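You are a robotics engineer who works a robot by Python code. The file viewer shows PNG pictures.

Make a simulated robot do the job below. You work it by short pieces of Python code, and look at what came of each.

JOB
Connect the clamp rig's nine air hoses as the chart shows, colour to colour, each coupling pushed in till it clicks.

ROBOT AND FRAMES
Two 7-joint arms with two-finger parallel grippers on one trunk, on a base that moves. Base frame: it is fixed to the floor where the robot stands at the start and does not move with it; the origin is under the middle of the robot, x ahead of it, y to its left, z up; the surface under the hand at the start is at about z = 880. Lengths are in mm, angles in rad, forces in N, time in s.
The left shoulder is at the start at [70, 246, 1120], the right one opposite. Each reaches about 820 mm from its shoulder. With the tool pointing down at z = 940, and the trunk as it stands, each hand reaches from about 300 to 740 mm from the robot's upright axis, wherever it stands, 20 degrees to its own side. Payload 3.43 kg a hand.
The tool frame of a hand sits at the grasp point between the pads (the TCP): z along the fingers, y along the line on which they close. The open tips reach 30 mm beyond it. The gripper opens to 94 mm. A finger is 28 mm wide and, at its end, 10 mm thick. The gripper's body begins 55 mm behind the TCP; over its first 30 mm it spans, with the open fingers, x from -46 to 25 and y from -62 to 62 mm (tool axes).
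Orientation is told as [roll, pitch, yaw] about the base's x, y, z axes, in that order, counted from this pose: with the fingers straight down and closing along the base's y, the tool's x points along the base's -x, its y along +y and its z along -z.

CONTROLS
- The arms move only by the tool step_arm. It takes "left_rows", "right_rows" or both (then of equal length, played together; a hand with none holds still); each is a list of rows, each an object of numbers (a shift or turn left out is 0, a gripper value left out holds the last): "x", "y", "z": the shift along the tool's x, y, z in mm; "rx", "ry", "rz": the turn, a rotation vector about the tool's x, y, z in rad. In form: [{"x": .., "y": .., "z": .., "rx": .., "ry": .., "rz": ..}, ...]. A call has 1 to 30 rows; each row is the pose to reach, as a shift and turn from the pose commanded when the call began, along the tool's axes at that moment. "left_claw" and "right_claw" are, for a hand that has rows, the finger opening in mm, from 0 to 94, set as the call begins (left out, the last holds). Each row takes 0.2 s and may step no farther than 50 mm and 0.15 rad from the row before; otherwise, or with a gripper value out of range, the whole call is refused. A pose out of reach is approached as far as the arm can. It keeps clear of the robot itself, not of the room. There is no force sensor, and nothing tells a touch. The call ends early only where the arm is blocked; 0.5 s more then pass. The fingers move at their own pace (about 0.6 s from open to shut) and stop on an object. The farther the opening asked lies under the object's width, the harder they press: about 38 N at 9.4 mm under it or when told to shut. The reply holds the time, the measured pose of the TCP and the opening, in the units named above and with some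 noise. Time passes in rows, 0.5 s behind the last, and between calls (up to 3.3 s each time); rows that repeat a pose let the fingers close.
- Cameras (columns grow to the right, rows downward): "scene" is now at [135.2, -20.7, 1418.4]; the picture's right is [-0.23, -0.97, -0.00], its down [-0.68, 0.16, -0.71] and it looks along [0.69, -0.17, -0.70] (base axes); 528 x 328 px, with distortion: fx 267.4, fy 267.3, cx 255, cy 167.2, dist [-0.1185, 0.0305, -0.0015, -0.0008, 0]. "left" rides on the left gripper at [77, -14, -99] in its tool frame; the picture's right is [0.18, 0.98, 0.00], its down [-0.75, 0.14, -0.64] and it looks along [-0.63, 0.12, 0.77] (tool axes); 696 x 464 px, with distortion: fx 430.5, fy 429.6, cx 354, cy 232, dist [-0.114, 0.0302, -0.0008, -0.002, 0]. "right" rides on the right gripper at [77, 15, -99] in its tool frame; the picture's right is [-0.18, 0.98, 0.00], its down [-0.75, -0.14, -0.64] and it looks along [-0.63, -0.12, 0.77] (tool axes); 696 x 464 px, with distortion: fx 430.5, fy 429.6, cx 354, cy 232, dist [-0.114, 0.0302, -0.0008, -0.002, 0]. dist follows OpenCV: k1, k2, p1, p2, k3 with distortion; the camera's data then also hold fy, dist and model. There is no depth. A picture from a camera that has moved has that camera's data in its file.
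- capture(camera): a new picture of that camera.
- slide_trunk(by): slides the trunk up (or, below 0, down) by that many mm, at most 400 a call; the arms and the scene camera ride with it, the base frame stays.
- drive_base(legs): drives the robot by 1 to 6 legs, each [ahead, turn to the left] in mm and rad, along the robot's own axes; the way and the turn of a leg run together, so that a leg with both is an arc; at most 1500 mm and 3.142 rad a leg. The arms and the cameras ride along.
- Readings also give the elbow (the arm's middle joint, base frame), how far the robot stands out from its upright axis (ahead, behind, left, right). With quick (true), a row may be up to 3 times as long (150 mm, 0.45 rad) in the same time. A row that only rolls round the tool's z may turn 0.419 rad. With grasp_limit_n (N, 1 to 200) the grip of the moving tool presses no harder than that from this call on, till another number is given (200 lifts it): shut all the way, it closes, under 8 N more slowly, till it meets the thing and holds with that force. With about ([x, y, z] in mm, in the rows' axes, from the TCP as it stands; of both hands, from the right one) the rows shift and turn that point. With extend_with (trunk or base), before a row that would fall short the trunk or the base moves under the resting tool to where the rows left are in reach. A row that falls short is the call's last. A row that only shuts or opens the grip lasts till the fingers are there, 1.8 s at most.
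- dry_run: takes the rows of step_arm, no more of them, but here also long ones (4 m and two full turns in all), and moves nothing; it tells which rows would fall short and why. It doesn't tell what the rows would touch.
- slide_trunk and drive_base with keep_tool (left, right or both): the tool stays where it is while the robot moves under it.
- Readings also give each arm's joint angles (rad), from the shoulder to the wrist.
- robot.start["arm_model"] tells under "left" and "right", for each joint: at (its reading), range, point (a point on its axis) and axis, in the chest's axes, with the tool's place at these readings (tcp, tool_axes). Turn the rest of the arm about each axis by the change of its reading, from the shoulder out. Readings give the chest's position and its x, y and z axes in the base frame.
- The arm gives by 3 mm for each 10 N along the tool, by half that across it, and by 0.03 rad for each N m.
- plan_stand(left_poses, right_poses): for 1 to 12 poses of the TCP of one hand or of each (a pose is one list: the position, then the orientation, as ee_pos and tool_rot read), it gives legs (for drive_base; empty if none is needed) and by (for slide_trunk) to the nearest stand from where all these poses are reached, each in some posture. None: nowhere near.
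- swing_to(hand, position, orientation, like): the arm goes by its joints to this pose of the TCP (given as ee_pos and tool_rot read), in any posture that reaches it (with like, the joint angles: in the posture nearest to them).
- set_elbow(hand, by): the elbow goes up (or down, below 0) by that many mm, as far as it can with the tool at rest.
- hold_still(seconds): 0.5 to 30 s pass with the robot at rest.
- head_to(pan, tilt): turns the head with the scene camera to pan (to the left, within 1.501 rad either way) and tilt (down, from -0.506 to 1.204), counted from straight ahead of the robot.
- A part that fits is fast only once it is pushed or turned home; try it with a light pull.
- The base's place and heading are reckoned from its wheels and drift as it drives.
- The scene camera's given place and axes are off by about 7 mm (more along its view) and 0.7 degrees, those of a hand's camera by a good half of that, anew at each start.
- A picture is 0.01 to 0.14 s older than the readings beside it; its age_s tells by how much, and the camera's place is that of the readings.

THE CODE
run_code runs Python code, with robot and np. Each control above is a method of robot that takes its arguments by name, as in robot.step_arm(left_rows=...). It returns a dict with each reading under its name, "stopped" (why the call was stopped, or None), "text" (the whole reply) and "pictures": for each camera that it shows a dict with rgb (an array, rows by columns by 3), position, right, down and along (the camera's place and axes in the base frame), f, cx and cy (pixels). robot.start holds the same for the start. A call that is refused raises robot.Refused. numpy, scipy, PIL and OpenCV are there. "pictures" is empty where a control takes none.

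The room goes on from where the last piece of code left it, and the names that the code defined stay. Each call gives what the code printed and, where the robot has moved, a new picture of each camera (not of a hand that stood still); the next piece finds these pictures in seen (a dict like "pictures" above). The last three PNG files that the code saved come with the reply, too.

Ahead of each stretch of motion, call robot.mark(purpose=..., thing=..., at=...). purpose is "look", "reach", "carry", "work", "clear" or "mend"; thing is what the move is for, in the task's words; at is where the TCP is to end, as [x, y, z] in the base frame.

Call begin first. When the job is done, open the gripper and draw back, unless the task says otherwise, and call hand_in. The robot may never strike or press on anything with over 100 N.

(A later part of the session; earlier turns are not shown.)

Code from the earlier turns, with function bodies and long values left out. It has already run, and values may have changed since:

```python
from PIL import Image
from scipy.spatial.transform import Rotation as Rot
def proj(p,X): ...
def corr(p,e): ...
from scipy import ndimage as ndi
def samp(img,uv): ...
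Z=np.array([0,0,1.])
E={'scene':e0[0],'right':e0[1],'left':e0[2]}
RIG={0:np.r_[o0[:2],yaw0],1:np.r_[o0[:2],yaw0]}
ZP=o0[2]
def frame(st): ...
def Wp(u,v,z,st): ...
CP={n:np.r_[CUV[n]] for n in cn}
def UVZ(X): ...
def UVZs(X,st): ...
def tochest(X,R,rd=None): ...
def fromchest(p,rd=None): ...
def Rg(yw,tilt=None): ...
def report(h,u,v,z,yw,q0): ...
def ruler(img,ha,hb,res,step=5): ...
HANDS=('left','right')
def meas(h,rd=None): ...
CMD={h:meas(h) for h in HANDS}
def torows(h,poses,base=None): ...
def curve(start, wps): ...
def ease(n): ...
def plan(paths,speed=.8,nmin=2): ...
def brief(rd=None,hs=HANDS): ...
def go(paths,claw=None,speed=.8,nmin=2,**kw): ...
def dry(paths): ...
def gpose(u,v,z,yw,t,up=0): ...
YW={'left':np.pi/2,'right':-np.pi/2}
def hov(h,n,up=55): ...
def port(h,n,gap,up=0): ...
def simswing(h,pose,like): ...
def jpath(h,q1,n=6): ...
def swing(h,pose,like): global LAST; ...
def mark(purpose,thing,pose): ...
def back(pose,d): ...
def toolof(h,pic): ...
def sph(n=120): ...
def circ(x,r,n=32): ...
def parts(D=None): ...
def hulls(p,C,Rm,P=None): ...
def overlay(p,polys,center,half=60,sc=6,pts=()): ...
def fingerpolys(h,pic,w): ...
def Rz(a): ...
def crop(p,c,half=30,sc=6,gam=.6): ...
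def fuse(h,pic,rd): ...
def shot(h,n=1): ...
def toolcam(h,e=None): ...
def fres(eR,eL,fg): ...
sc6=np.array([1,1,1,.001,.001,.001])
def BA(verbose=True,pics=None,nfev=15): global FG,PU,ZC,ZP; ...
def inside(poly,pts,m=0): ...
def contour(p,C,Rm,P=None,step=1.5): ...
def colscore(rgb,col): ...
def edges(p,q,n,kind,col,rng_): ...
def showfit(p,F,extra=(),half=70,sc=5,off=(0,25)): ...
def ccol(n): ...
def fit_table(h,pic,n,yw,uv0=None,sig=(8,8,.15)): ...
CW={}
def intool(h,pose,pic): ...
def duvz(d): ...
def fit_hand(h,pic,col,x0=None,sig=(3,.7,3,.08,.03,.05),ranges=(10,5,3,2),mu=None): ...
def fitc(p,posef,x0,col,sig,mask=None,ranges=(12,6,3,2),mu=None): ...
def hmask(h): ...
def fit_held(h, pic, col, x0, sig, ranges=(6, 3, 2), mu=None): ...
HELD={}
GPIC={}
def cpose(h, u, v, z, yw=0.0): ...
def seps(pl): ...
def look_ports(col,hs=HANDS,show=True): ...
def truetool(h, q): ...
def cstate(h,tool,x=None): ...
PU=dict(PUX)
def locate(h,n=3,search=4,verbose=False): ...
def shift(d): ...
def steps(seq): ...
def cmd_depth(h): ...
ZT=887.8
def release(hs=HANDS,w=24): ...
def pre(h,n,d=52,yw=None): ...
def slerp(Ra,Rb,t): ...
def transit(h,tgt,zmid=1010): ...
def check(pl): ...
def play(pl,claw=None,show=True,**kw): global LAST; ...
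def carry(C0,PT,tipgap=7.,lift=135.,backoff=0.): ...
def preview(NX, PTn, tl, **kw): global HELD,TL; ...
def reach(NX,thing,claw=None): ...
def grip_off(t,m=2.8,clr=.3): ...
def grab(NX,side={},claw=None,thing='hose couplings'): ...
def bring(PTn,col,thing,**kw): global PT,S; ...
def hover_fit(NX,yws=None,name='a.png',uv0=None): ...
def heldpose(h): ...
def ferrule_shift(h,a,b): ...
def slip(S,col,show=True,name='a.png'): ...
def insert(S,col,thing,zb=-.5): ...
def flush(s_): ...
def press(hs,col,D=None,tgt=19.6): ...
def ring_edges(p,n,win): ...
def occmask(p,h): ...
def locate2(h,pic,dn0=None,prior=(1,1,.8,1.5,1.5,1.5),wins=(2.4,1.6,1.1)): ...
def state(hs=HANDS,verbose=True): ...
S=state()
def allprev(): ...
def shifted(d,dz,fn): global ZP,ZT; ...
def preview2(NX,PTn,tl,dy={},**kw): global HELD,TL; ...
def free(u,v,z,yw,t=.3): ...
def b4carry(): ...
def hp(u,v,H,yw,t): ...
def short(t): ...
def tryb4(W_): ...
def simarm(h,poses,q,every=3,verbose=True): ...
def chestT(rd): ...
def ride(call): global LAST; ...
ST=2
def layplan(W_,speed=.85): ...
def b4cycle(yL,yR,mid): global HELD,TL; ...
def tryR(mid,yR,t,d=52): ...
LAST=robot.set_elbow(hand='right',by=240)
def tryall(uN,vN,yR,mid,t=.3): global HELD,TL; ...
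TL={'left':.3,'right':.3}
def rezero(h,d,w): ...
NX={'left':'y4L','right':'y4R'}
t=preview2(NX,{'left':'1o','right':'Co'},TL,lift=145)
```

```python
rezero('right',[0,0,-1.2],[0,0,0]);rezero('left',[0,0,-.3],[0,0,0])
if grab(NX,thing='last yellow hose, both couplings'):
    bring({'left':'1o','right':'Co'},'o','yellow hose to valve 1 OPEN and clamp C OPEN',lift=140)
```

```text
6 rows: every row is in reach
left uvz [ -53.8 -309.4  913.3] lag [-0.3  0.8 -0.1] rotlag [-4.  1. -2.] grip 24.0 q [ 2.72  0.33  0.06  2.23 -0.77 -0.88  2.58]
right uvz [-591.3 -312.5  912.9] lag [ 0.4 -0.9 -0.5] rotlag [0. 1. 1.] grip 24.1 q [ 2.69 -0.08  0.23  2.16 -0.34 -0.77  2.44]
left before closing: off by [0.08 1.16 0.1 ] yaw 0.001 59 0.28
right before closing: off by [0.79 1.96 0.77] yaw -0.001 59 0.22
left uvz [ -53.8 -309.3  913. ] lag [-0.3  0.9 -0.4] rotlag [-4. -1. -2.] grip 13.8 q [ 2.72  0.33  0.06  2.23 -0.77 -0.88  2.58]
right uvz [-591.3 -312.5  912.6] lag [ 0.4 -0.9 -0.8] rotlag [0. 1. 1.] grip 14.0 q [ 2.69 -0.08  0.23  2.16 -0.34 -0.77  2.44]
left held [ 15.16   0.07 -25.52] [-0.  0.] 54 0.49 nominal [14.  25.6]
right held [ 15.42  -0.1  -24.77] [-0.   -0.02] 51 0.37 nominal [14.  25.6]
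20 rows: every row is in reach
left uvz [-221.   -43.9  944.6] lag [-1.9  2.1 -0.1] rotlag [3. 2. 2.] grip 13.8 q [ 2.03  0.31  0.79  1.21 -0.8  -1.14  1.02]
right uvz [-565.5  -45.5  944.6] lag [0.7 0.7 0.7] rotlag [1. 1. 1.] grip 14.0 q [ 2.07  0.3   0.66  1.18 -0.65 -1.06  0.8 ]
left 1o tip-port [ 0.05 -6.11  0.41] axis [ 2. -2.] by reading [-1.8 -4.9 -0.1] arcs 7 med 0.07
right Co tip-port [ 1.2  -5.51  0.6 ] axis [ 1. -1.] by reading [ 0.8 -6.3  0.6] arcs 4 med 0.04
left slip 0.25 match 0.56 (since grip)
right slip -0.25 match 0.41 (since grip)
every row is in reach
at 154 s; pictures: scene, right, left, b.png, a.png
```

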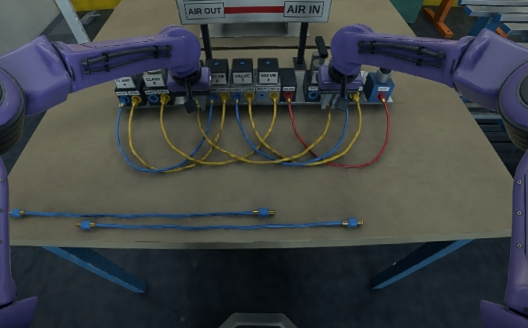

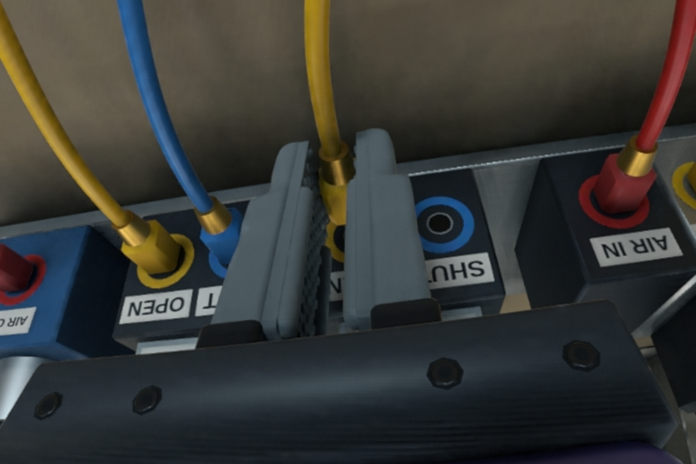

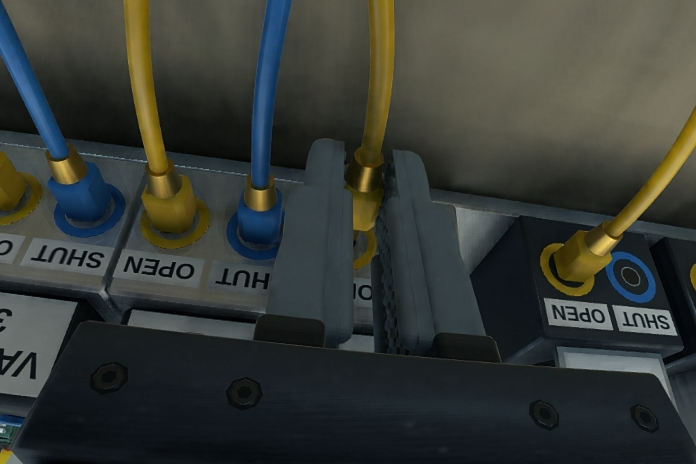

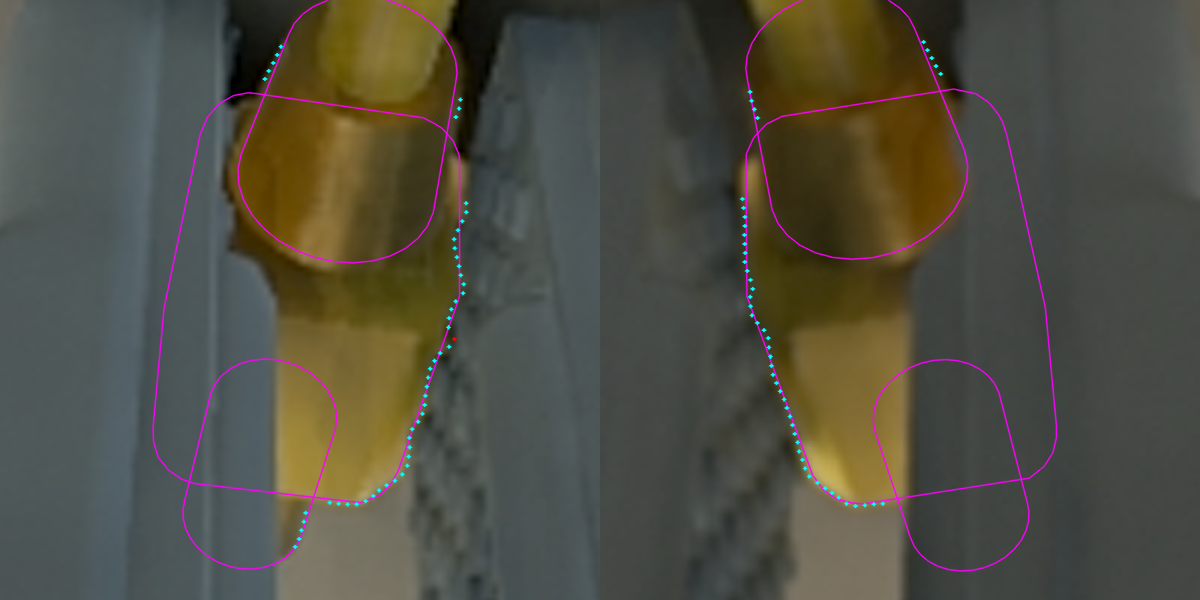

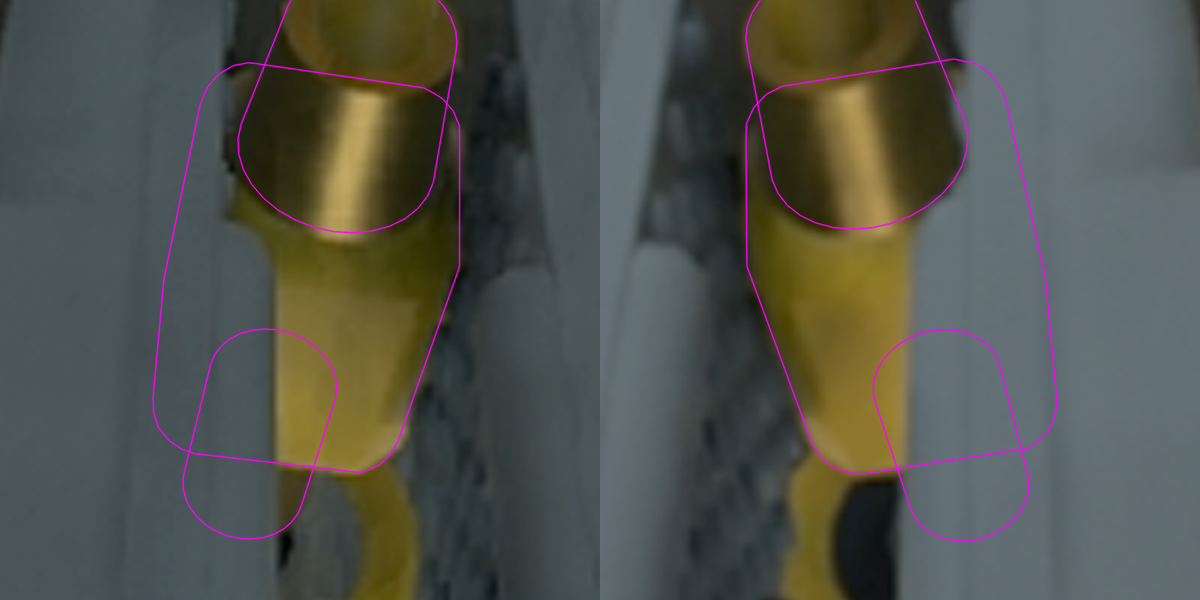

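```python
print([S[h]['q']['info'] for h in HANDS])
ok=insert(S,'o','yellow hose couplings into valve 1 OPEN and clamp C OPEN',zb=-.6)
```

```text
["arcs {'Bs': 118, 'Bo': 44, '1o': 16, '2s': 26, '2o': 47, '3s': 45, '3o': 21} dn [ 1.6  0.  -1.   0.   1.1  0.4] med 0.07", "arcs {'IN': 46, 'Cs': 96, 'Do': 37, 'OUT': 37} dn [ 0.5  0.3  0.7 -0.2  0.2 -1.7] med 0.04"]
left 1o tip-port [ 0.02  3.74 -1.19] axis [ 2. -3.] by reading [-1.3  3.3 -1.9] arcs 5 med 0.06
right Co tip-port [-0.22  3.21 -0.31] axis [ 5. -3.] by reading [-1.2  2.5 -2. ] arcs 5 med 0.05
left slip 0.12 match 0.79 
right slip 0.0 match 0.94 
left 1o tip-port [ 0.05 13.97 -1.19] axis [  1. -14.] by reading [-0.8 13.1 -1.6] arcs 6 med 0.06
right Co tip-port [-0.15 12.68 -0.34] axis [  3. -13.] by reading [-0.4 13.3 -1.5] arcs 4 med 0.05
left slip 0.0 match 0.53 
right slip 0.0 match 0.85 
left uvz [-218.   -24.5  942.5] lag [ 1.1  3.6 -1.2] rotlag [-1. -5. -2.] grip 13.8 q [ 1.98  0.28  0.8   1.09 -0.76 -1.15  0.96]
right uvz [-566.7  -26.   942.5] lag [ 0.7  3.7 -0.2] rotlag [2. 2. 2.] grip 14.0 q [ 2.    0.28  0.7   1.06 -0.64 -1.11  0.77]
left 1o tip-port [ 0.04 14.   -1.11] axis [-4.  5.] by reading [ 1.  14.5 -2. ] arcs 6 med 0.07
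right Co tip-port [-0.2  12.66 -0.26] axis [ 1. -2.] by reading [-0.4 13.1 -1.5] arcs 4 med 0.05
left slip 0.0 match 0.46 
right slip 0.0 match 0.86 
flush [12.4, 12.3]
HOLDS
at 157 s; pictures: scene, right, left, a.png
```

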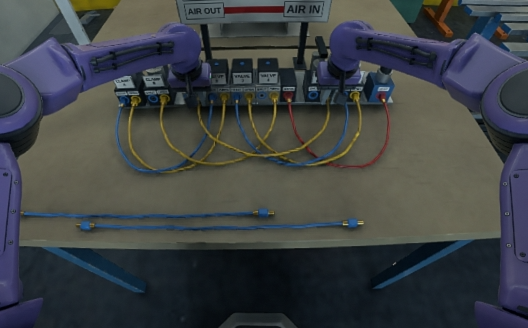

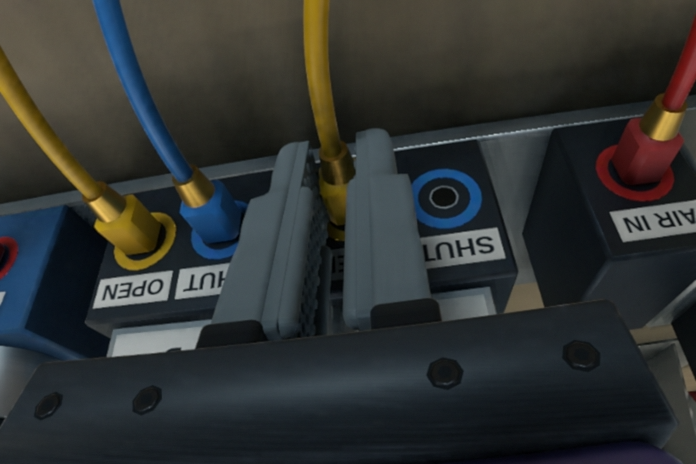

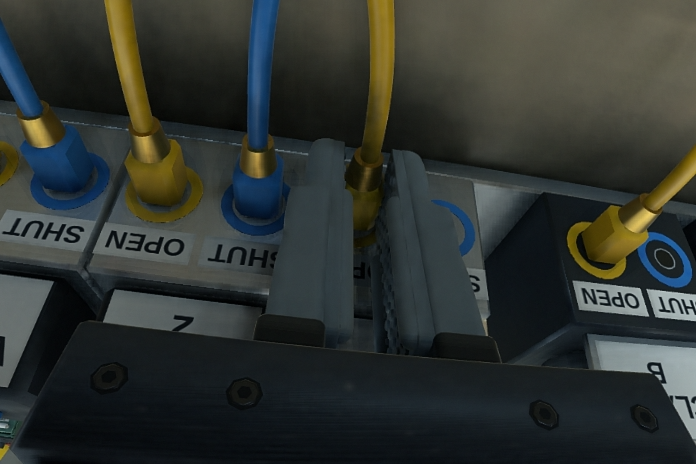

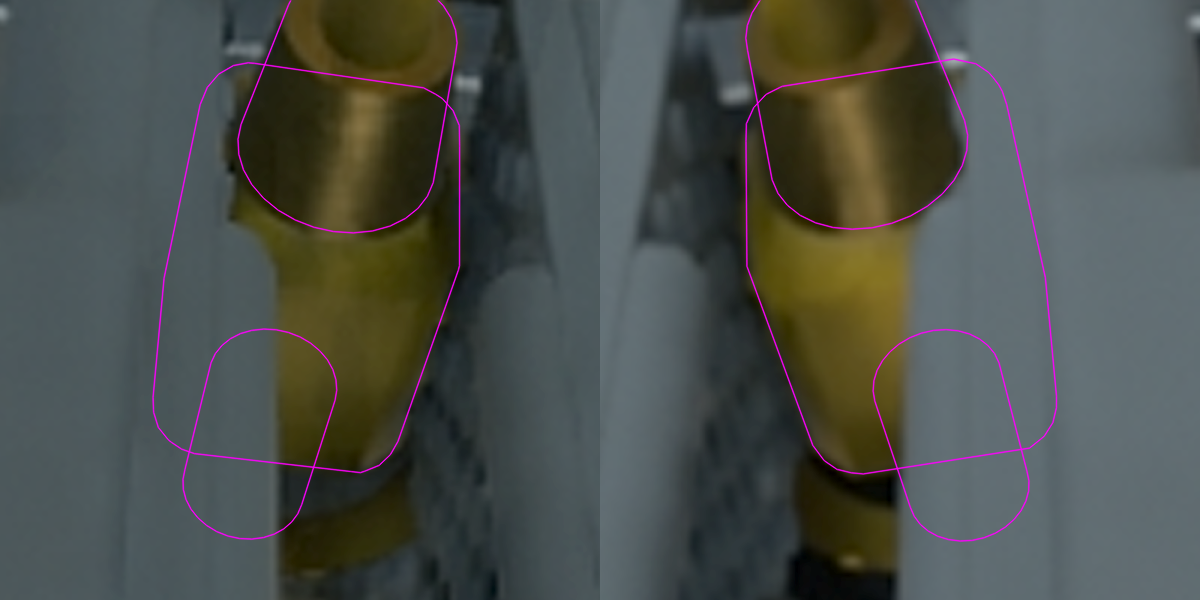

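```python
release()
for n,a,b in[('b2','Bs','4s'),('b3','1s','Cs')]:
    for dy in(0,.06,.1,.15):
        for tr_ in(.3,.34):
            print(n,dy,tr_,preview2({'left':n+'L','right':n+'R'},{'left':a,'right':b},{'left':.3,'right':tr_},dy={'right':dy} if n=='b2' else {'left':dy},lift=135))
```

```text
opened [24.0, 23.7]
b2 0 0.3 right : row 4, 5 (row 4: the arm would meet the robot's body; short by 21.0 mm and 0.07
b2 0 0.34 right : row 4, 5, 6 (row 4: the arm would meet the robot's body; short by 20.0 mm and 0.07
b2 0.06 0.3 right : row 5 (row 5: the arm would meet the robot's body; short by 26.0 mm and 0.0
b2 0.06 0.34 right : row 4, 5, 6 (row 4: the arm would meet the robot's body; short by 11.0 mm and 0.035
b2 0.1 0.3 ok
b2 0.1 0.34 right : row 4, 5 (row 4: the arm would meet the robot's body; short by 12.0 mm and 0.035
b2 0.15 0.3 ok
b2 0.15 0.34 right : row 5 (row 5: the arm would meet the robot's body; short by 35.0 mm and 0.0
b3 0 0.3 left : row 6, 7, 8 (row 6: the arm would meet the robot's body; short by 7.0 mm and 0.0
b3 0 0.34 left : row 6, 7, 8 (row 6: the arm would meet the robot's body; short by 7.0 mm and 0.0
b3 0.06 0.3 left : row 4, 5, 6 (row 4: joint 1, 7 at its end; short by 13.0 mm and 0.035
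b3 0.06 0.34 left : row 4, 5, 6 (row 4: joint 1, 7 at its end; short by 13.0 mm and 0.035
b3 0.1 0.3 left : row 4, 5, 6 (row 4: joint 1, 7 at its end; short by 11.0 mm and 0.035
b3 0.1 0.34 left : row 4, 5, 6 (row 4: joint 1, 7 at its end; short by 11.0 mm and 0.035
b3 0.15 0.3 left : row 4, 5, 6 (row 4: joint 1, 7 at its end; short by 10.0 mm and 0.035
b3 0.15 0.34 left : row 4, 5, 6 (row 4: joint 1, 7 at its end; short by 10.0 mm and 0.035
at 158 s; pictures: scene, right, left
```

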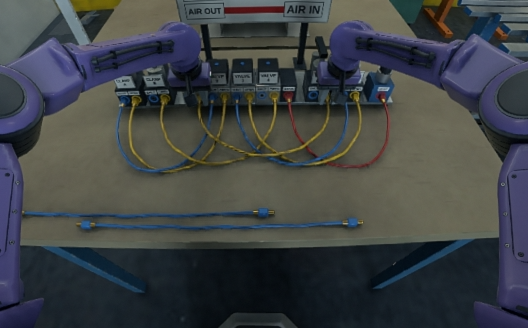

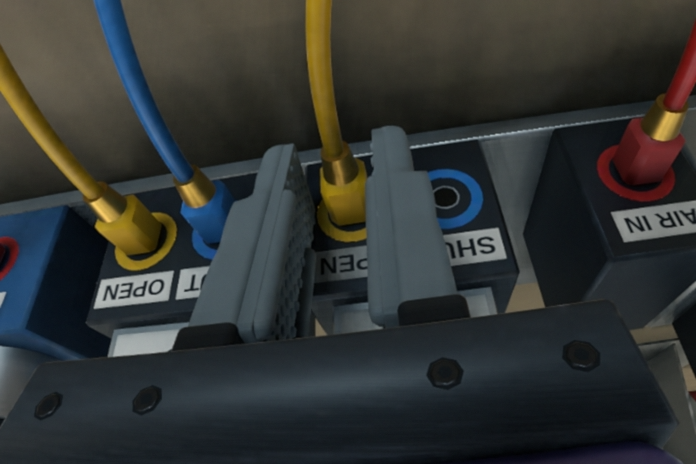

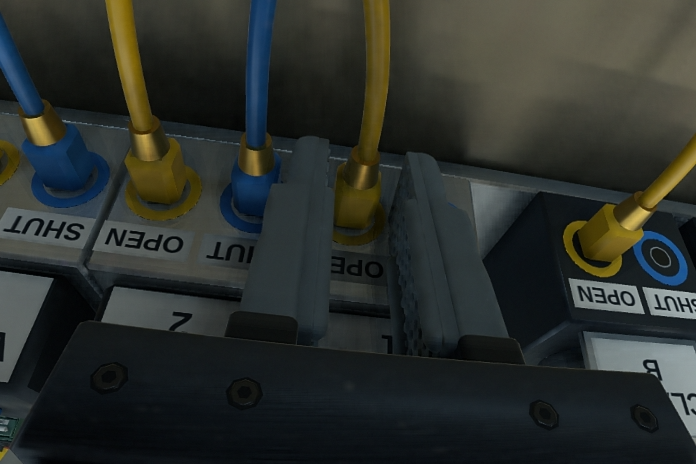

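```python
for dz in(0,-30,-60,-90):
    for tr_ in(.3,.26):
        for dy in(0,.04):
            print('b2',dz,tr_,dy,shifted(0,dz,lambda:preview2({'left':'b2L','right':'b2R'},{'left':'Bs','right':'4s'},{'left':.3,'right':tr_},dy={'right':dy},lift=135)))
for dz in(-60,0,30,60,90):
    for tl_ in(.3,.26):
        print('b3',dz,tl_,shifted(0,dz,lambda:preview2({'left':'b3L','right':'b3R'},{'left':'1s','right':'Cs'},{'left':tl_,'right':.3},lift=125)))
```

```text
b2 0 0.3 0 right : row 4, 5 (row 4: the arm would meet the robot's body; short by 21.0 mm and 0.07
b2 0 0.3 0.04 right : row 5 (row 5: the arm would meet the robot's body; short by 51.0 mm and 0.0
b2 0 0.26 0 right : row 5 (row 5: the arm would meet the robot's body; short by 9.0 mm and 0.0
b2 0 0.26 0.04 ok
b2 -30 0.3 0 right : row 5 (row 5: the arm would meet the robot's body; short by 4.0 mm and 0.0
b2 -30 0.3 0.04 ok
b2 -30 0.26 0 right : row 11 (row 11: the arm is stretched; short by 3.0 mm and 0.0
b2 -30 0.26 0.04 right : row 11 (row 11: the arm is stretched; short by 3.0 mm and 0.0
b2 -60 0.3 0 ok
b2 -60 0.3 0.04 ok
b2 -60 0.26 0 right : row 11 (row 11: the arm is stretched; short by 7.0 mm and 0.0
b2 -60 0.26 0.04 right : row 11 (row 11: the arm is stretched; short by 7.0 mm and 0.0
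b2 -90 0.3 0 ok
b2 -90 0.3 0.04 ok
b2 -90 0.26 0 right : row 11 (row 11: the arm is stretched; short by 11.0 mm and 0.0
b2 -90 0.26 0.04 right : row 11 (row 11: the arm is stretched; short by 11.0 mm and 0.0
b3 -60 0.3 left : row 4, 5, 6 (row 4: joint 1, 7 at its end; short by 29.0 mm and 0.105
b3 -60 0.26 left : row 4, 5, 6 (row 4: joint 1, 7 at its end; short by 30.0 mm and 0.105
b3 0 0.3 left : row 6, 7, 8 (row 6: the arm would meet the robot's body; short by 7.0 mm and 0.0
b3 0 0.26 left : row 6, 7, 8 (row 6: the arm would meet the robot's body; short by 4.0 mm and 0.0
b3 30 0.3 ok
b3 30 0.26 ok
b3 60 0.3 ok
b3 60 0.26 ok
b3 90 0.3 ok
b3 90 0.26 ok
at 158 s; pictures: scene
```

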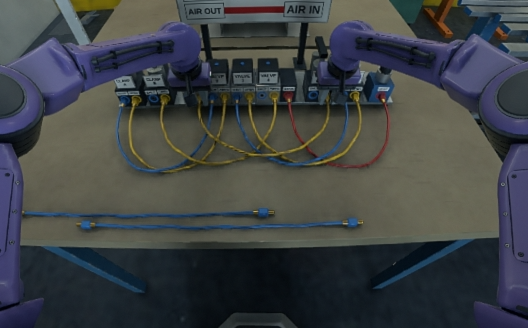

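```python
NX={'left':'b2L','right':'b2R'};TL={'left':.3,'right':.28}
res_={dy:preview2(NX,{'left':'Bs','right':'4s'},TL,dy={'right':dy},lift=135) for dy in(.04,.06,.075,.09,.11)};print(res_)
dyR=next(k for k,v in res_.items() if v=='ok')+.01
yws={'left':YW['left'],'right':YW['right']+dyR}
pl=plan({h:transit(h,pre(h,NX[h],yw=yws[h]),zmid=ZT+110) for h in NX})
if check(pl):
    mark('reach','third blue hose, both couplings',gpose(*CP['b2L'],ZT,yws['left'],TL['left']))
    play(pl);hover_fit(NX);print([UVZ(LAST[h+'_elbow']).round() for h in HANDS])
```

```text
{0.04: "right : row 5 (row 5: the arm would meet the robot's body; short by 9.0 mm and 0.0", 0.06: 'ok', 0.075: 'ok', 0.09: 'ok', 0.11: 'ok'}
18 rows: every row is in reach
left uvz [ 157.3 -336.3  964.8] lag [2.1 3.4 1.7] rotlag [-5. -1. -2.] grip 24.0 q [ 2.87  0.27 -0.6   2.06 -0.36 -0.69  1.55]
right uvz [-354.5 -339.9  963. ] lag [-0.3  0.1 -0.3] rotlag [-2. -1. -1.] grip 23.7 q [ 2.64 -0.27  0.81  1.8  -0.1  -1.24  2.93]
left b2L [ 183.64 -338.59    1.57  887.4 ] expected [ 184.7 -339.7] 113 / 116 0.17
right b2R [-380.8  -337.32   -1.57  887.42] expected [-382. -338.] 106 / 115 0.12
[array([ -30., -540., 1379.]), array([-516., -500., 1352.])]
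at 163 s; pictures: scene, right, left, a.png
```

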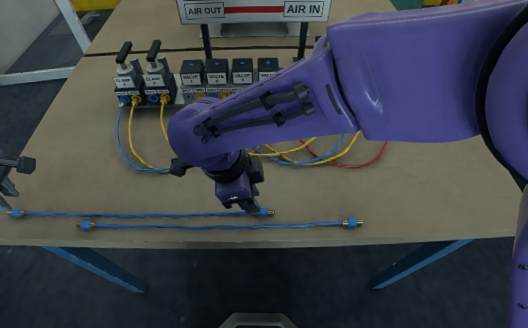

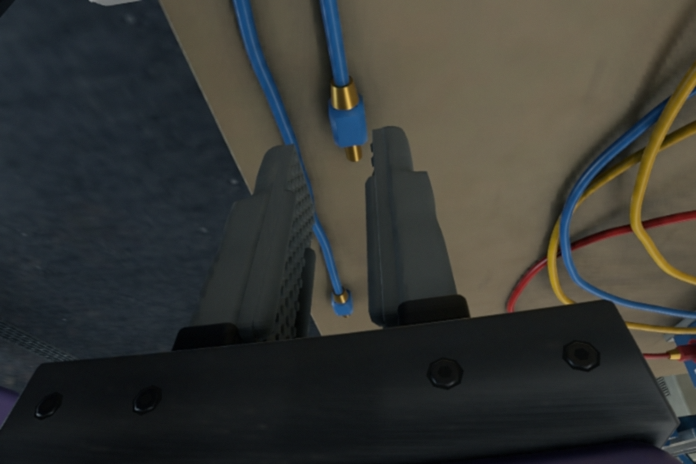

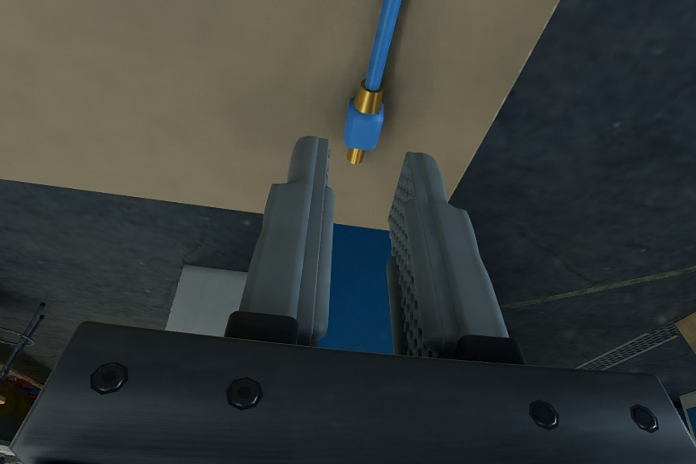

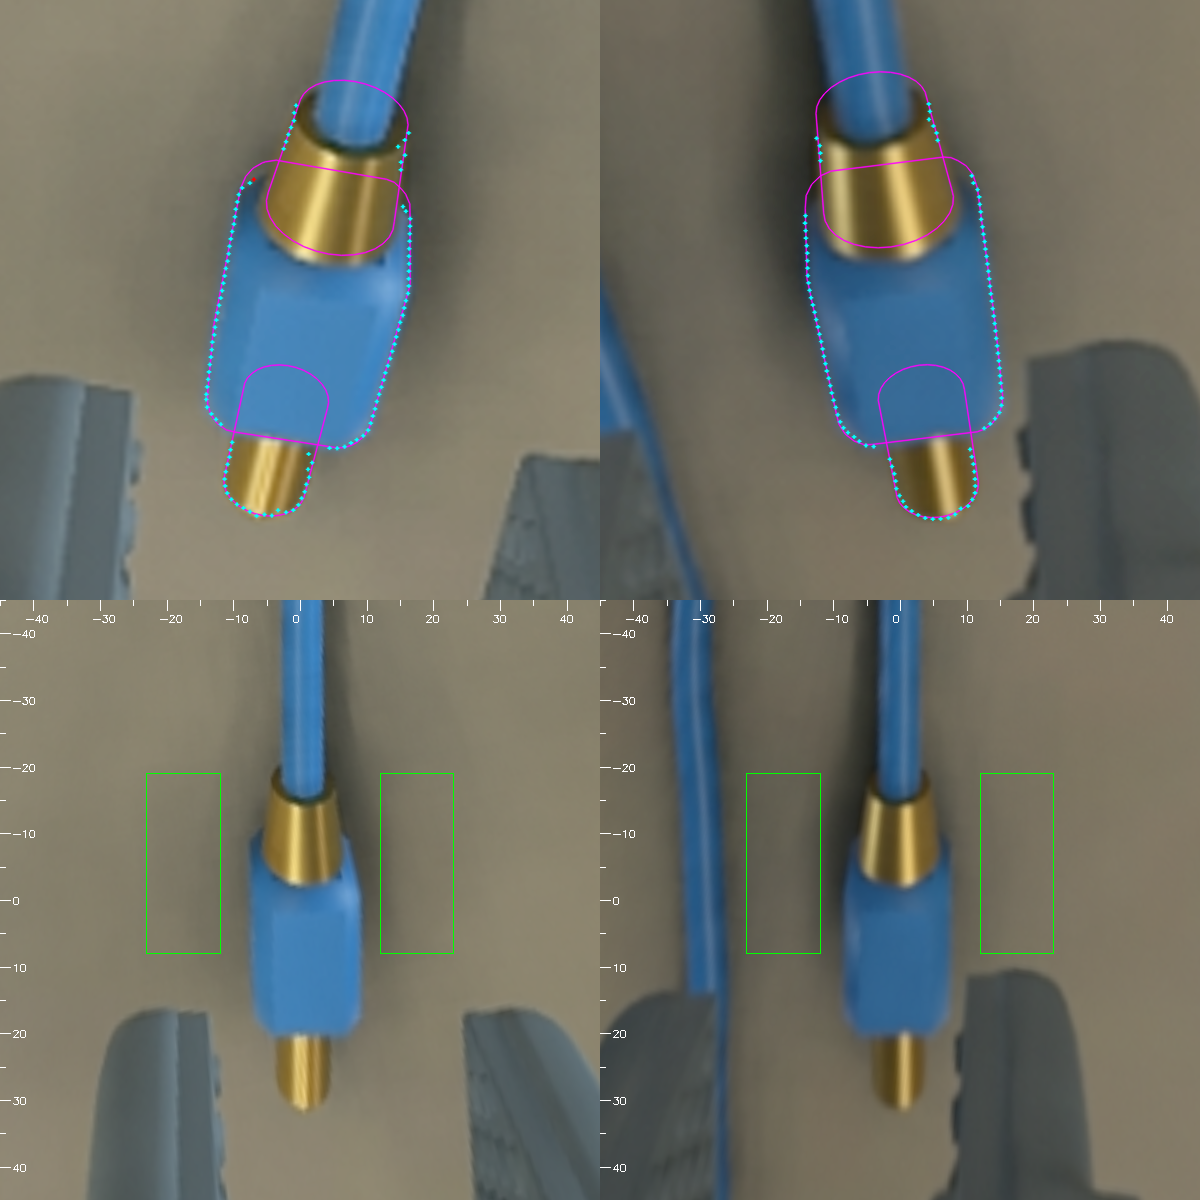

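```python
y_true=CW['right'][2]
for dy in(0,.02,.035,.05,.07):
    g=gpose(*CW['right'][:2],ZT,y_true+dy,TL['right']);g2=(g[0]+duvz([0,-3,-2]),g[1])
    t=short(robot.dry_run(right_rows=torows('right',[back(g,20),g,g2,(g[0]+duvz([10,0,65]),g[1])]))['text']);print(dy,t)
    if t=='ok':break
CW['right']=np.r_[CW['right'][:2],y_true+dy]
rezero('left',[1.2,1.8,1.2],[0,0,0])
okg=grab(NX,thing='third blue hose, both couplings')
rezero('left',[-1.2,-1.8,-1.2],[0,0,0])
p,F=fit_held('right',GPIC['right'],'s',HELD['right'],(1,.4,.05,.002,.05));print('loose yaw fit',F['x'].round(3))
if okg and abs(F['x'][4])<.035:
    bring({'left':'Bs','right':'4s'},'s','blue hose to clamp B SHUT and valve 4 SHUT',lift=135)
```

```text
0 right : row 1, 2, 3 (row 1: the arm would meet the robot's body; short by 9.0 mm and 0.017
0.02 right : row 1, 2, 3 (row 1: the arm would meet the robot's body; short by 4.0 mm and 0.0
0.035 right : row 2, 3 (row 2: the arm would meet the robot's body; short by 18.0 mm and 0.0
0.05 right : row 2, 3 (row 2: the arm would meet the robot's body; short by 9.0 mm and 0.0
0.07 ok
6 rows: every row is in reach
left uvz [ 167.4 -339.9  912.6] lag [-2.2 -1.3 -0.8] rotlag [-5. -1. -2.] grip 24.0 q [ 2.72  0.33 -0.61  2.04 -0.42 -0.53  1.54]
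right uvz [-367.7 -337.5  914.7] lag [-0.4  0.8  1.4] rotlag [-0. -2. -0.] grip 23.7 q [ 2.49 -0.26  0.78  1.83 -0.31 -1.14  3.01]
left before closing: off by [ 1.79 -0.39  0.94] yaw 0.0 57 0.16
right before closing: off by [ 1.64 -1.07 -0.62] yaw -0.064 61 0.19
left uvz [ 167.5 -339.8  912.6] lag [-2.1 -1.2 -0.8] rotlag [-3.  1. -3.] grip 13.9 q [ 2.72  0.33 -0.61  2.04 -0.42 -0.53  1.54]
right uvz [-367.6 -337.4  914.4] lag [-0.3  0.9  1.1] rotlag [-0. -2. -0.] grip 13.6 q [ 2.49 -0.25  0.78  1.83 -0.31 -1.14  3.01]
left held [ 16.82  -0.08 -24.89] [-0.    0.01] 44 0.38 nominal [14.  25.6]
right held [ 16.64  -0.41 -26.29] [-0.   -0.01] 51 0.39 nominal [13.5 25.5]
loose yaw fit [ 16.32  -0.46 -26.29  -0.    -0.04]
at 165 s; pictures: scene, right, left, b.png
```

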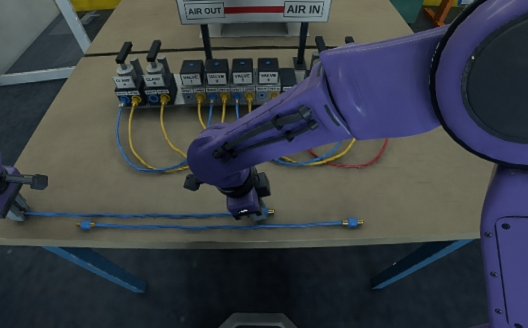

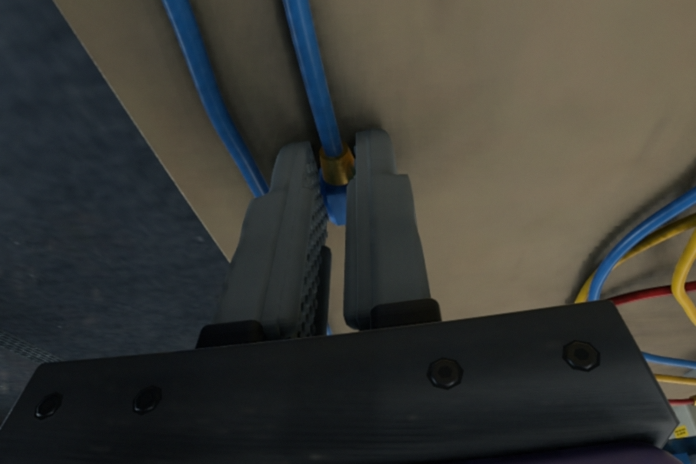

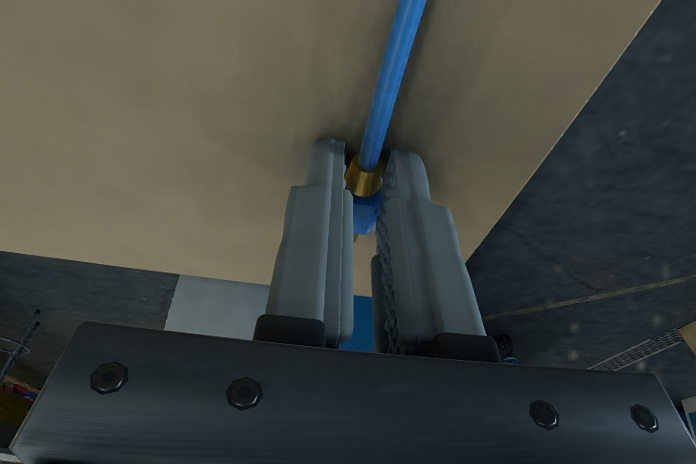

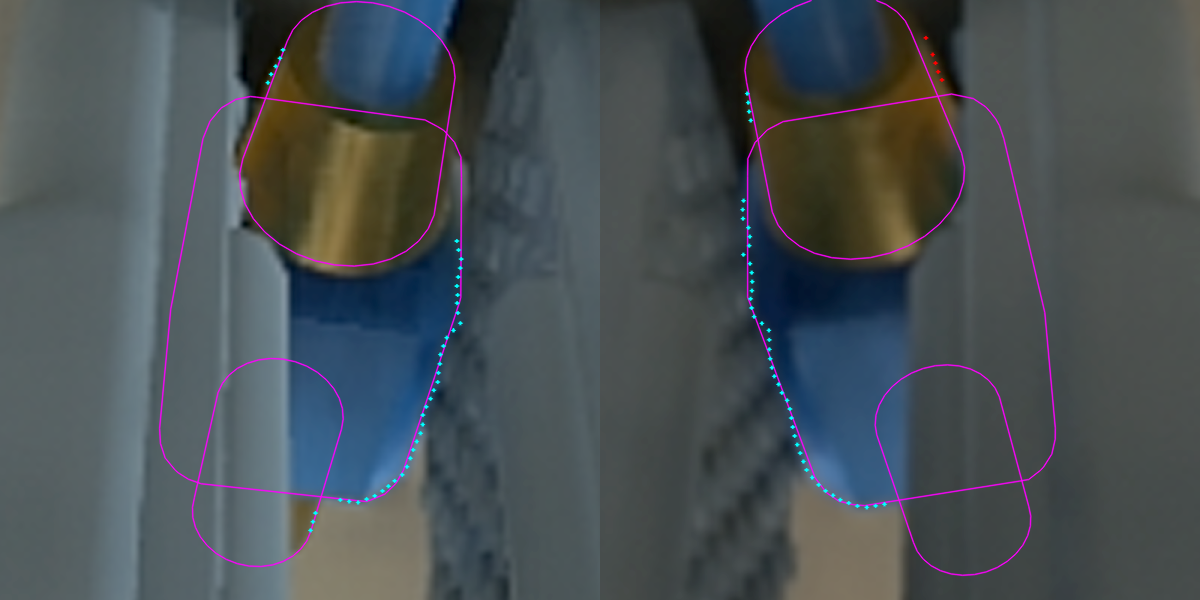

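```python
HELD['right']=F['x'].copy();HELD['right'][4]=-.03;CW['right'][2]-=.03
bring({'left':'Bs','right':'4s'},'s','blue hose to clamp B SHUT and valve 4 SHUT',lift=135)
T=[]
for h in HANDS:
    p,F=fit_held(h,S[h]['q']['p'],'s',HELD[h],(.2,.4,.05,.002,.05));print(h,'loose yaw fit',F['x'].round(3).tolist(),F['n'],F['rms']);T.append(showfit(p,F,(),55,6,(0,0)))
Image.fromarray(np.hstack(T)).save('a.png')
```

```text
20 rows: every row is in reach
left uvz [-84.1 -49.8 944.4] lag [-0.3 -2.2  0.4] rotlag [ 4. -2. -7.] grip 13.9 q [ 2.26  0.29  0.21  1.29 -0.25 -0.84  0.4 ]
right uvz [-390.1  -48.4  945.8] lag [-1.1 -1.3  0.4] rotlag [1. 4. 1.] grip 13.6 q [ 1.85 -0.04  0.97  0.83 -0.74 -1.33  1.09]
left Bs tip-port [ 0.65 -8.43  1.39] axis [-6.  2.] by reading [-0.5 -9.1  0.4] arcs 5 med 0.06
right 4s tip-port [ 0.41 -6.58  0.93] axis [ 3. -4.] by reading [-1.  -8.4  0.2] arcs 7 med 0.06
left slip 0.13 match 0.71 (since grip)
right slip 0.12 match 0.58 (since grip)
every row is in reach
left loose yaw fit [16.859, 0.029, -24.887, -0.0, 0.013] 44 0.4089666526911161
right loose yaw fit [16.424, -0.372, -26.281, -0.0, -0.024] 42 0.4000631235749109
at 170 s; pictures: scene, right, left, a.png
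```

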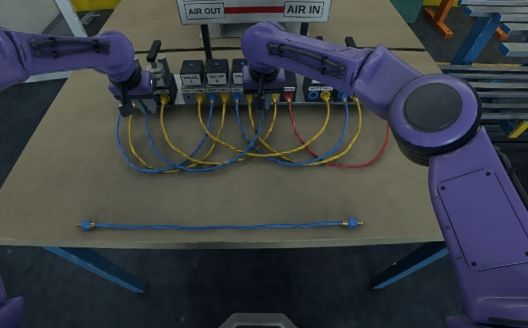

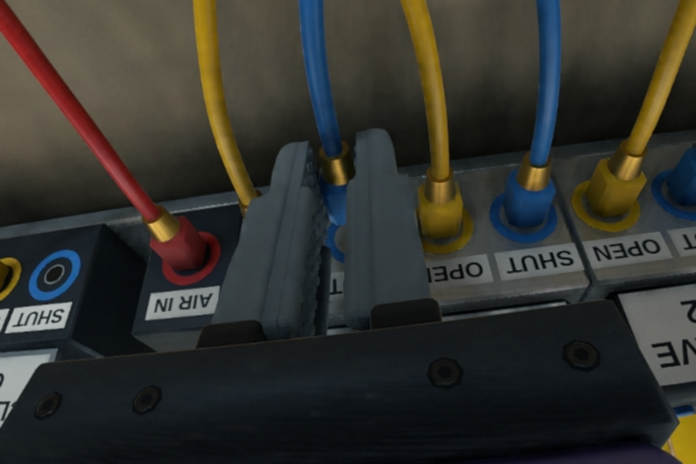

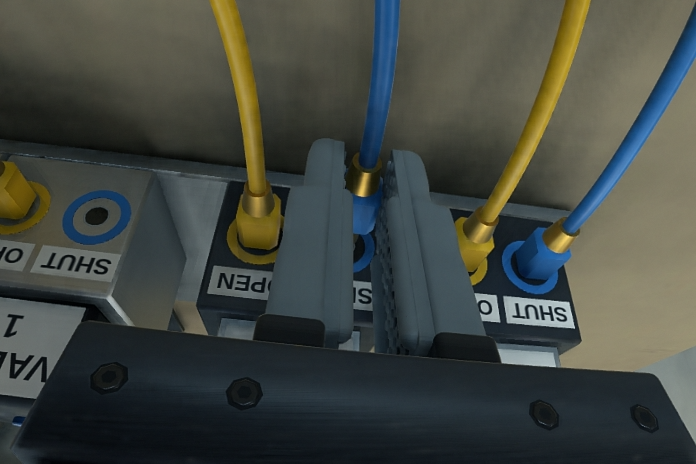

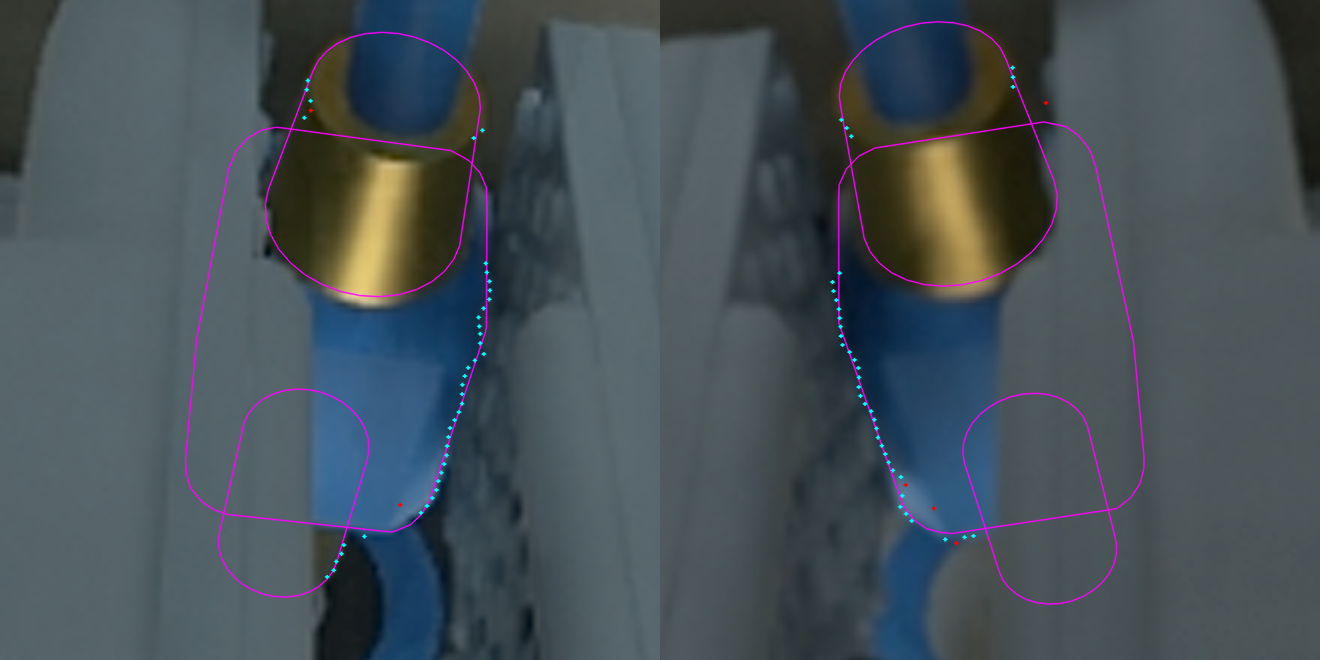

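```python
rezero('left',[0,-.8,0],[0,0,0])
ok=insert(S,'s','blue hose couplings into clamp B SHUT and valve 4 SHUT',zb=-.6)
```

```text
left Bs tip-port [-0.1   4.94 -0.68] axis [-3. -0.] by reading [-0.5  5.1 -2. ] arcs 5 med 0.06
right 4s tip-port [-0.61  3.03 -1.27] axis [ 0. -7.] by reading [-1.5  2.6 -2.3] arcs 6 med 0.06
left slip 0.0 match 0.97 
right slip 0.0 match 0.9 
left Bs tip-port [-0.08 13.51 -0.67] axis [-3. -8.] by reading [-0.5 14.1 -0.7] arcs 4 med 0.06
right 4s tip-port [-0.56 12.8  -1.33] axis [ -1. -14.] by reading [-1.8 13.7 -1.7] arcs 5 med 0.07
more ['right']
left Bs tip-port [-0.07 13.52 -0.67] axis [-3. -9.] by reading [-0.5 14.1 -0.7] arcs 4 med 0.05
right 4s tip-port [-0.57 13.64 -1.35] axis [ -1. -16.] by reading [-1.4 14.4 -1.6] arcs 5 med 0.07
left slip 0.0 match 0.79 
right slip 0.0 match 0.68 
left uvz [-84.3 -26.6 943.3] lag [0.  3.7 1.2] rotlag [ 6. -4. -3.] grip 13.9 q [ 2.18  0.27  0.23  1.15 -0.22 -0.9   0.4 ]
right uvz [-391.3  -26.9  943.1] lag [-1.9  2.8 -0.8] rotlag [-0. -1. -0.] grip 13.6 q [ 1.78 -0.12  0.97  0.62 -0.7  -1.38  1.01]
left Bs tip-port [-0.07 13.52 -0.61] axis [-2.  3.] by reading [-0.5 14.1 -0.6] arcs 4 med 0.05
right 4s tip-port [-0.67 13.52 -1.21] axis [-1.  1.] by reading [-2.3 13.3 -2.3] arcs 5 med 0.07
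left slip 0.0 match 0.82 
right slip 0.0 match 0.77 
flush [12.6, 11.8]
HOLDS
at 173 s; pictures: scene, right, left, a.png
```

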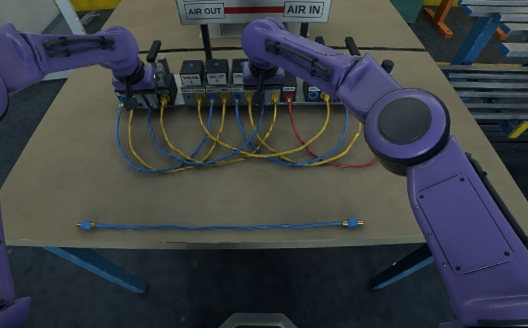

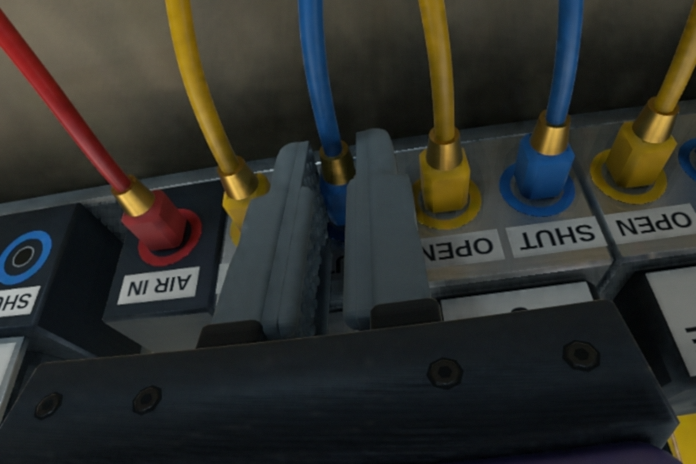

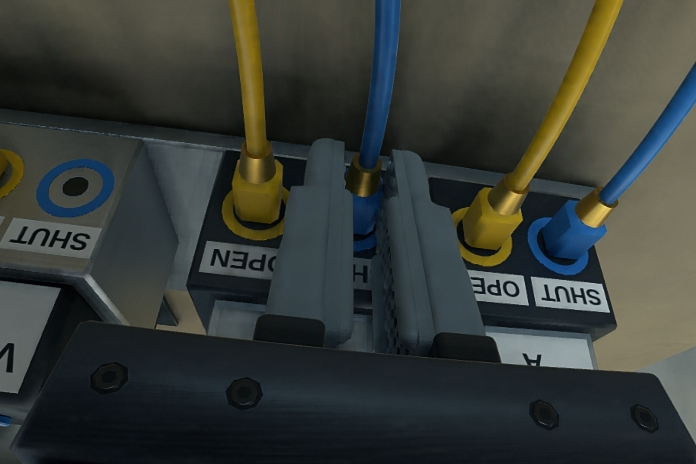

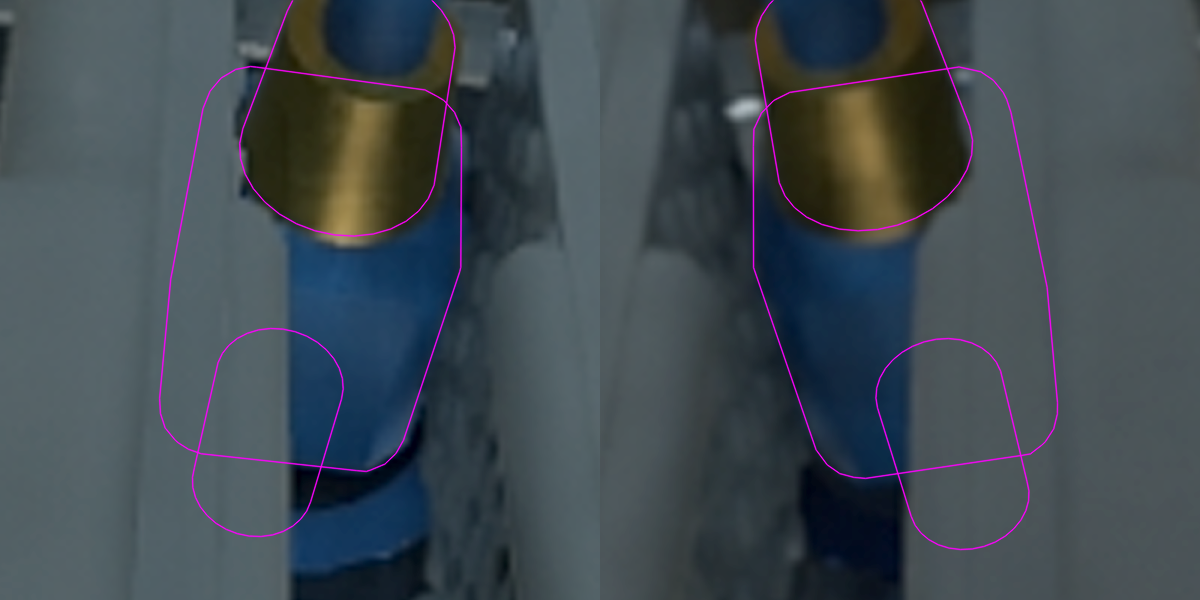

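```python
def seat(p,n,show=False):
    # v of the ferrule's rear rim (top arc) with the coupling on the port's axis
    o,U,V=frame(ST);th=np.radians(np.linspace(-35,35,15));vs=np.arange(-37,-27,.05)
    P=Wp(PU[n],0,ZP,ST)+4.5*(np.sin(th)[:,None,None]*U+np.cos(th)[:,None,None]*Z)+vs[None,:,None]*V
    uv=proj(p,P.reshape(-1,3)).reshape(len(th),len(vs),2);g=samp(p['rgb'],uv).astype(float)
    L=np.log(g.mean(2)+10);d=np.abs(ndi.gaussian_filter1d(L,6,axis=1,order=1)).mean(0)
    return vs,d
def seatview(p,n,half=26,sc=9):
    C=Wp(PU[n],-11,ZP,ST);Rm=Rz(RIG[ST][2]);H=hulls(p,C,Rm)
    return overlay(p,[(proj(p,C+circ(-21,4.5)@Rm.T),(255,0,255)),(H['body'][0],(0,255,0))],proj(p,C+Rm@[-6,0,2]),half+12,sc-3)
T=[]
for h,ns in(('right',['4s','3o','3s','IN']),('left',['Bs','Bo','Ao','As'])):
    q=S[h]['q'];pic=shot(h,4);p=corr(pic,E[h]+q['dn']*sc6);row=[]
    for n in ns:
        vs,d=seat(p,n);pk=[i for i in range(1,len(d)-1) if d[i]>d[i-1] and d[i]>=d[i+1] and d[i]>.5*d.max()];print(h,n,[(round(float(vs[i]),2),round(float(d[i]*100),1)) for i in pk]);row.append(seatview(p,n))
    T.append(np.hstack(row))
Image.fromarray(np.vstack(T)).save('a.png')
```

```text
right 4s [(-31.85, 1.6)]
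right 3o [(-31.65, 2.5)]
right 3s [(-32.3, 3.6)]
right IN [(-36.4, 1.7), (-31.2, 3.4)]
left Bs [(-32.15, 1.0), (-30.35, 1.9)]
left Bo [(-30.05, 3.5)]
left Ao [(-30.45, 3.7)]
left As [(-30.55, 4.4)]
at 173 s; pictures: a.png
```

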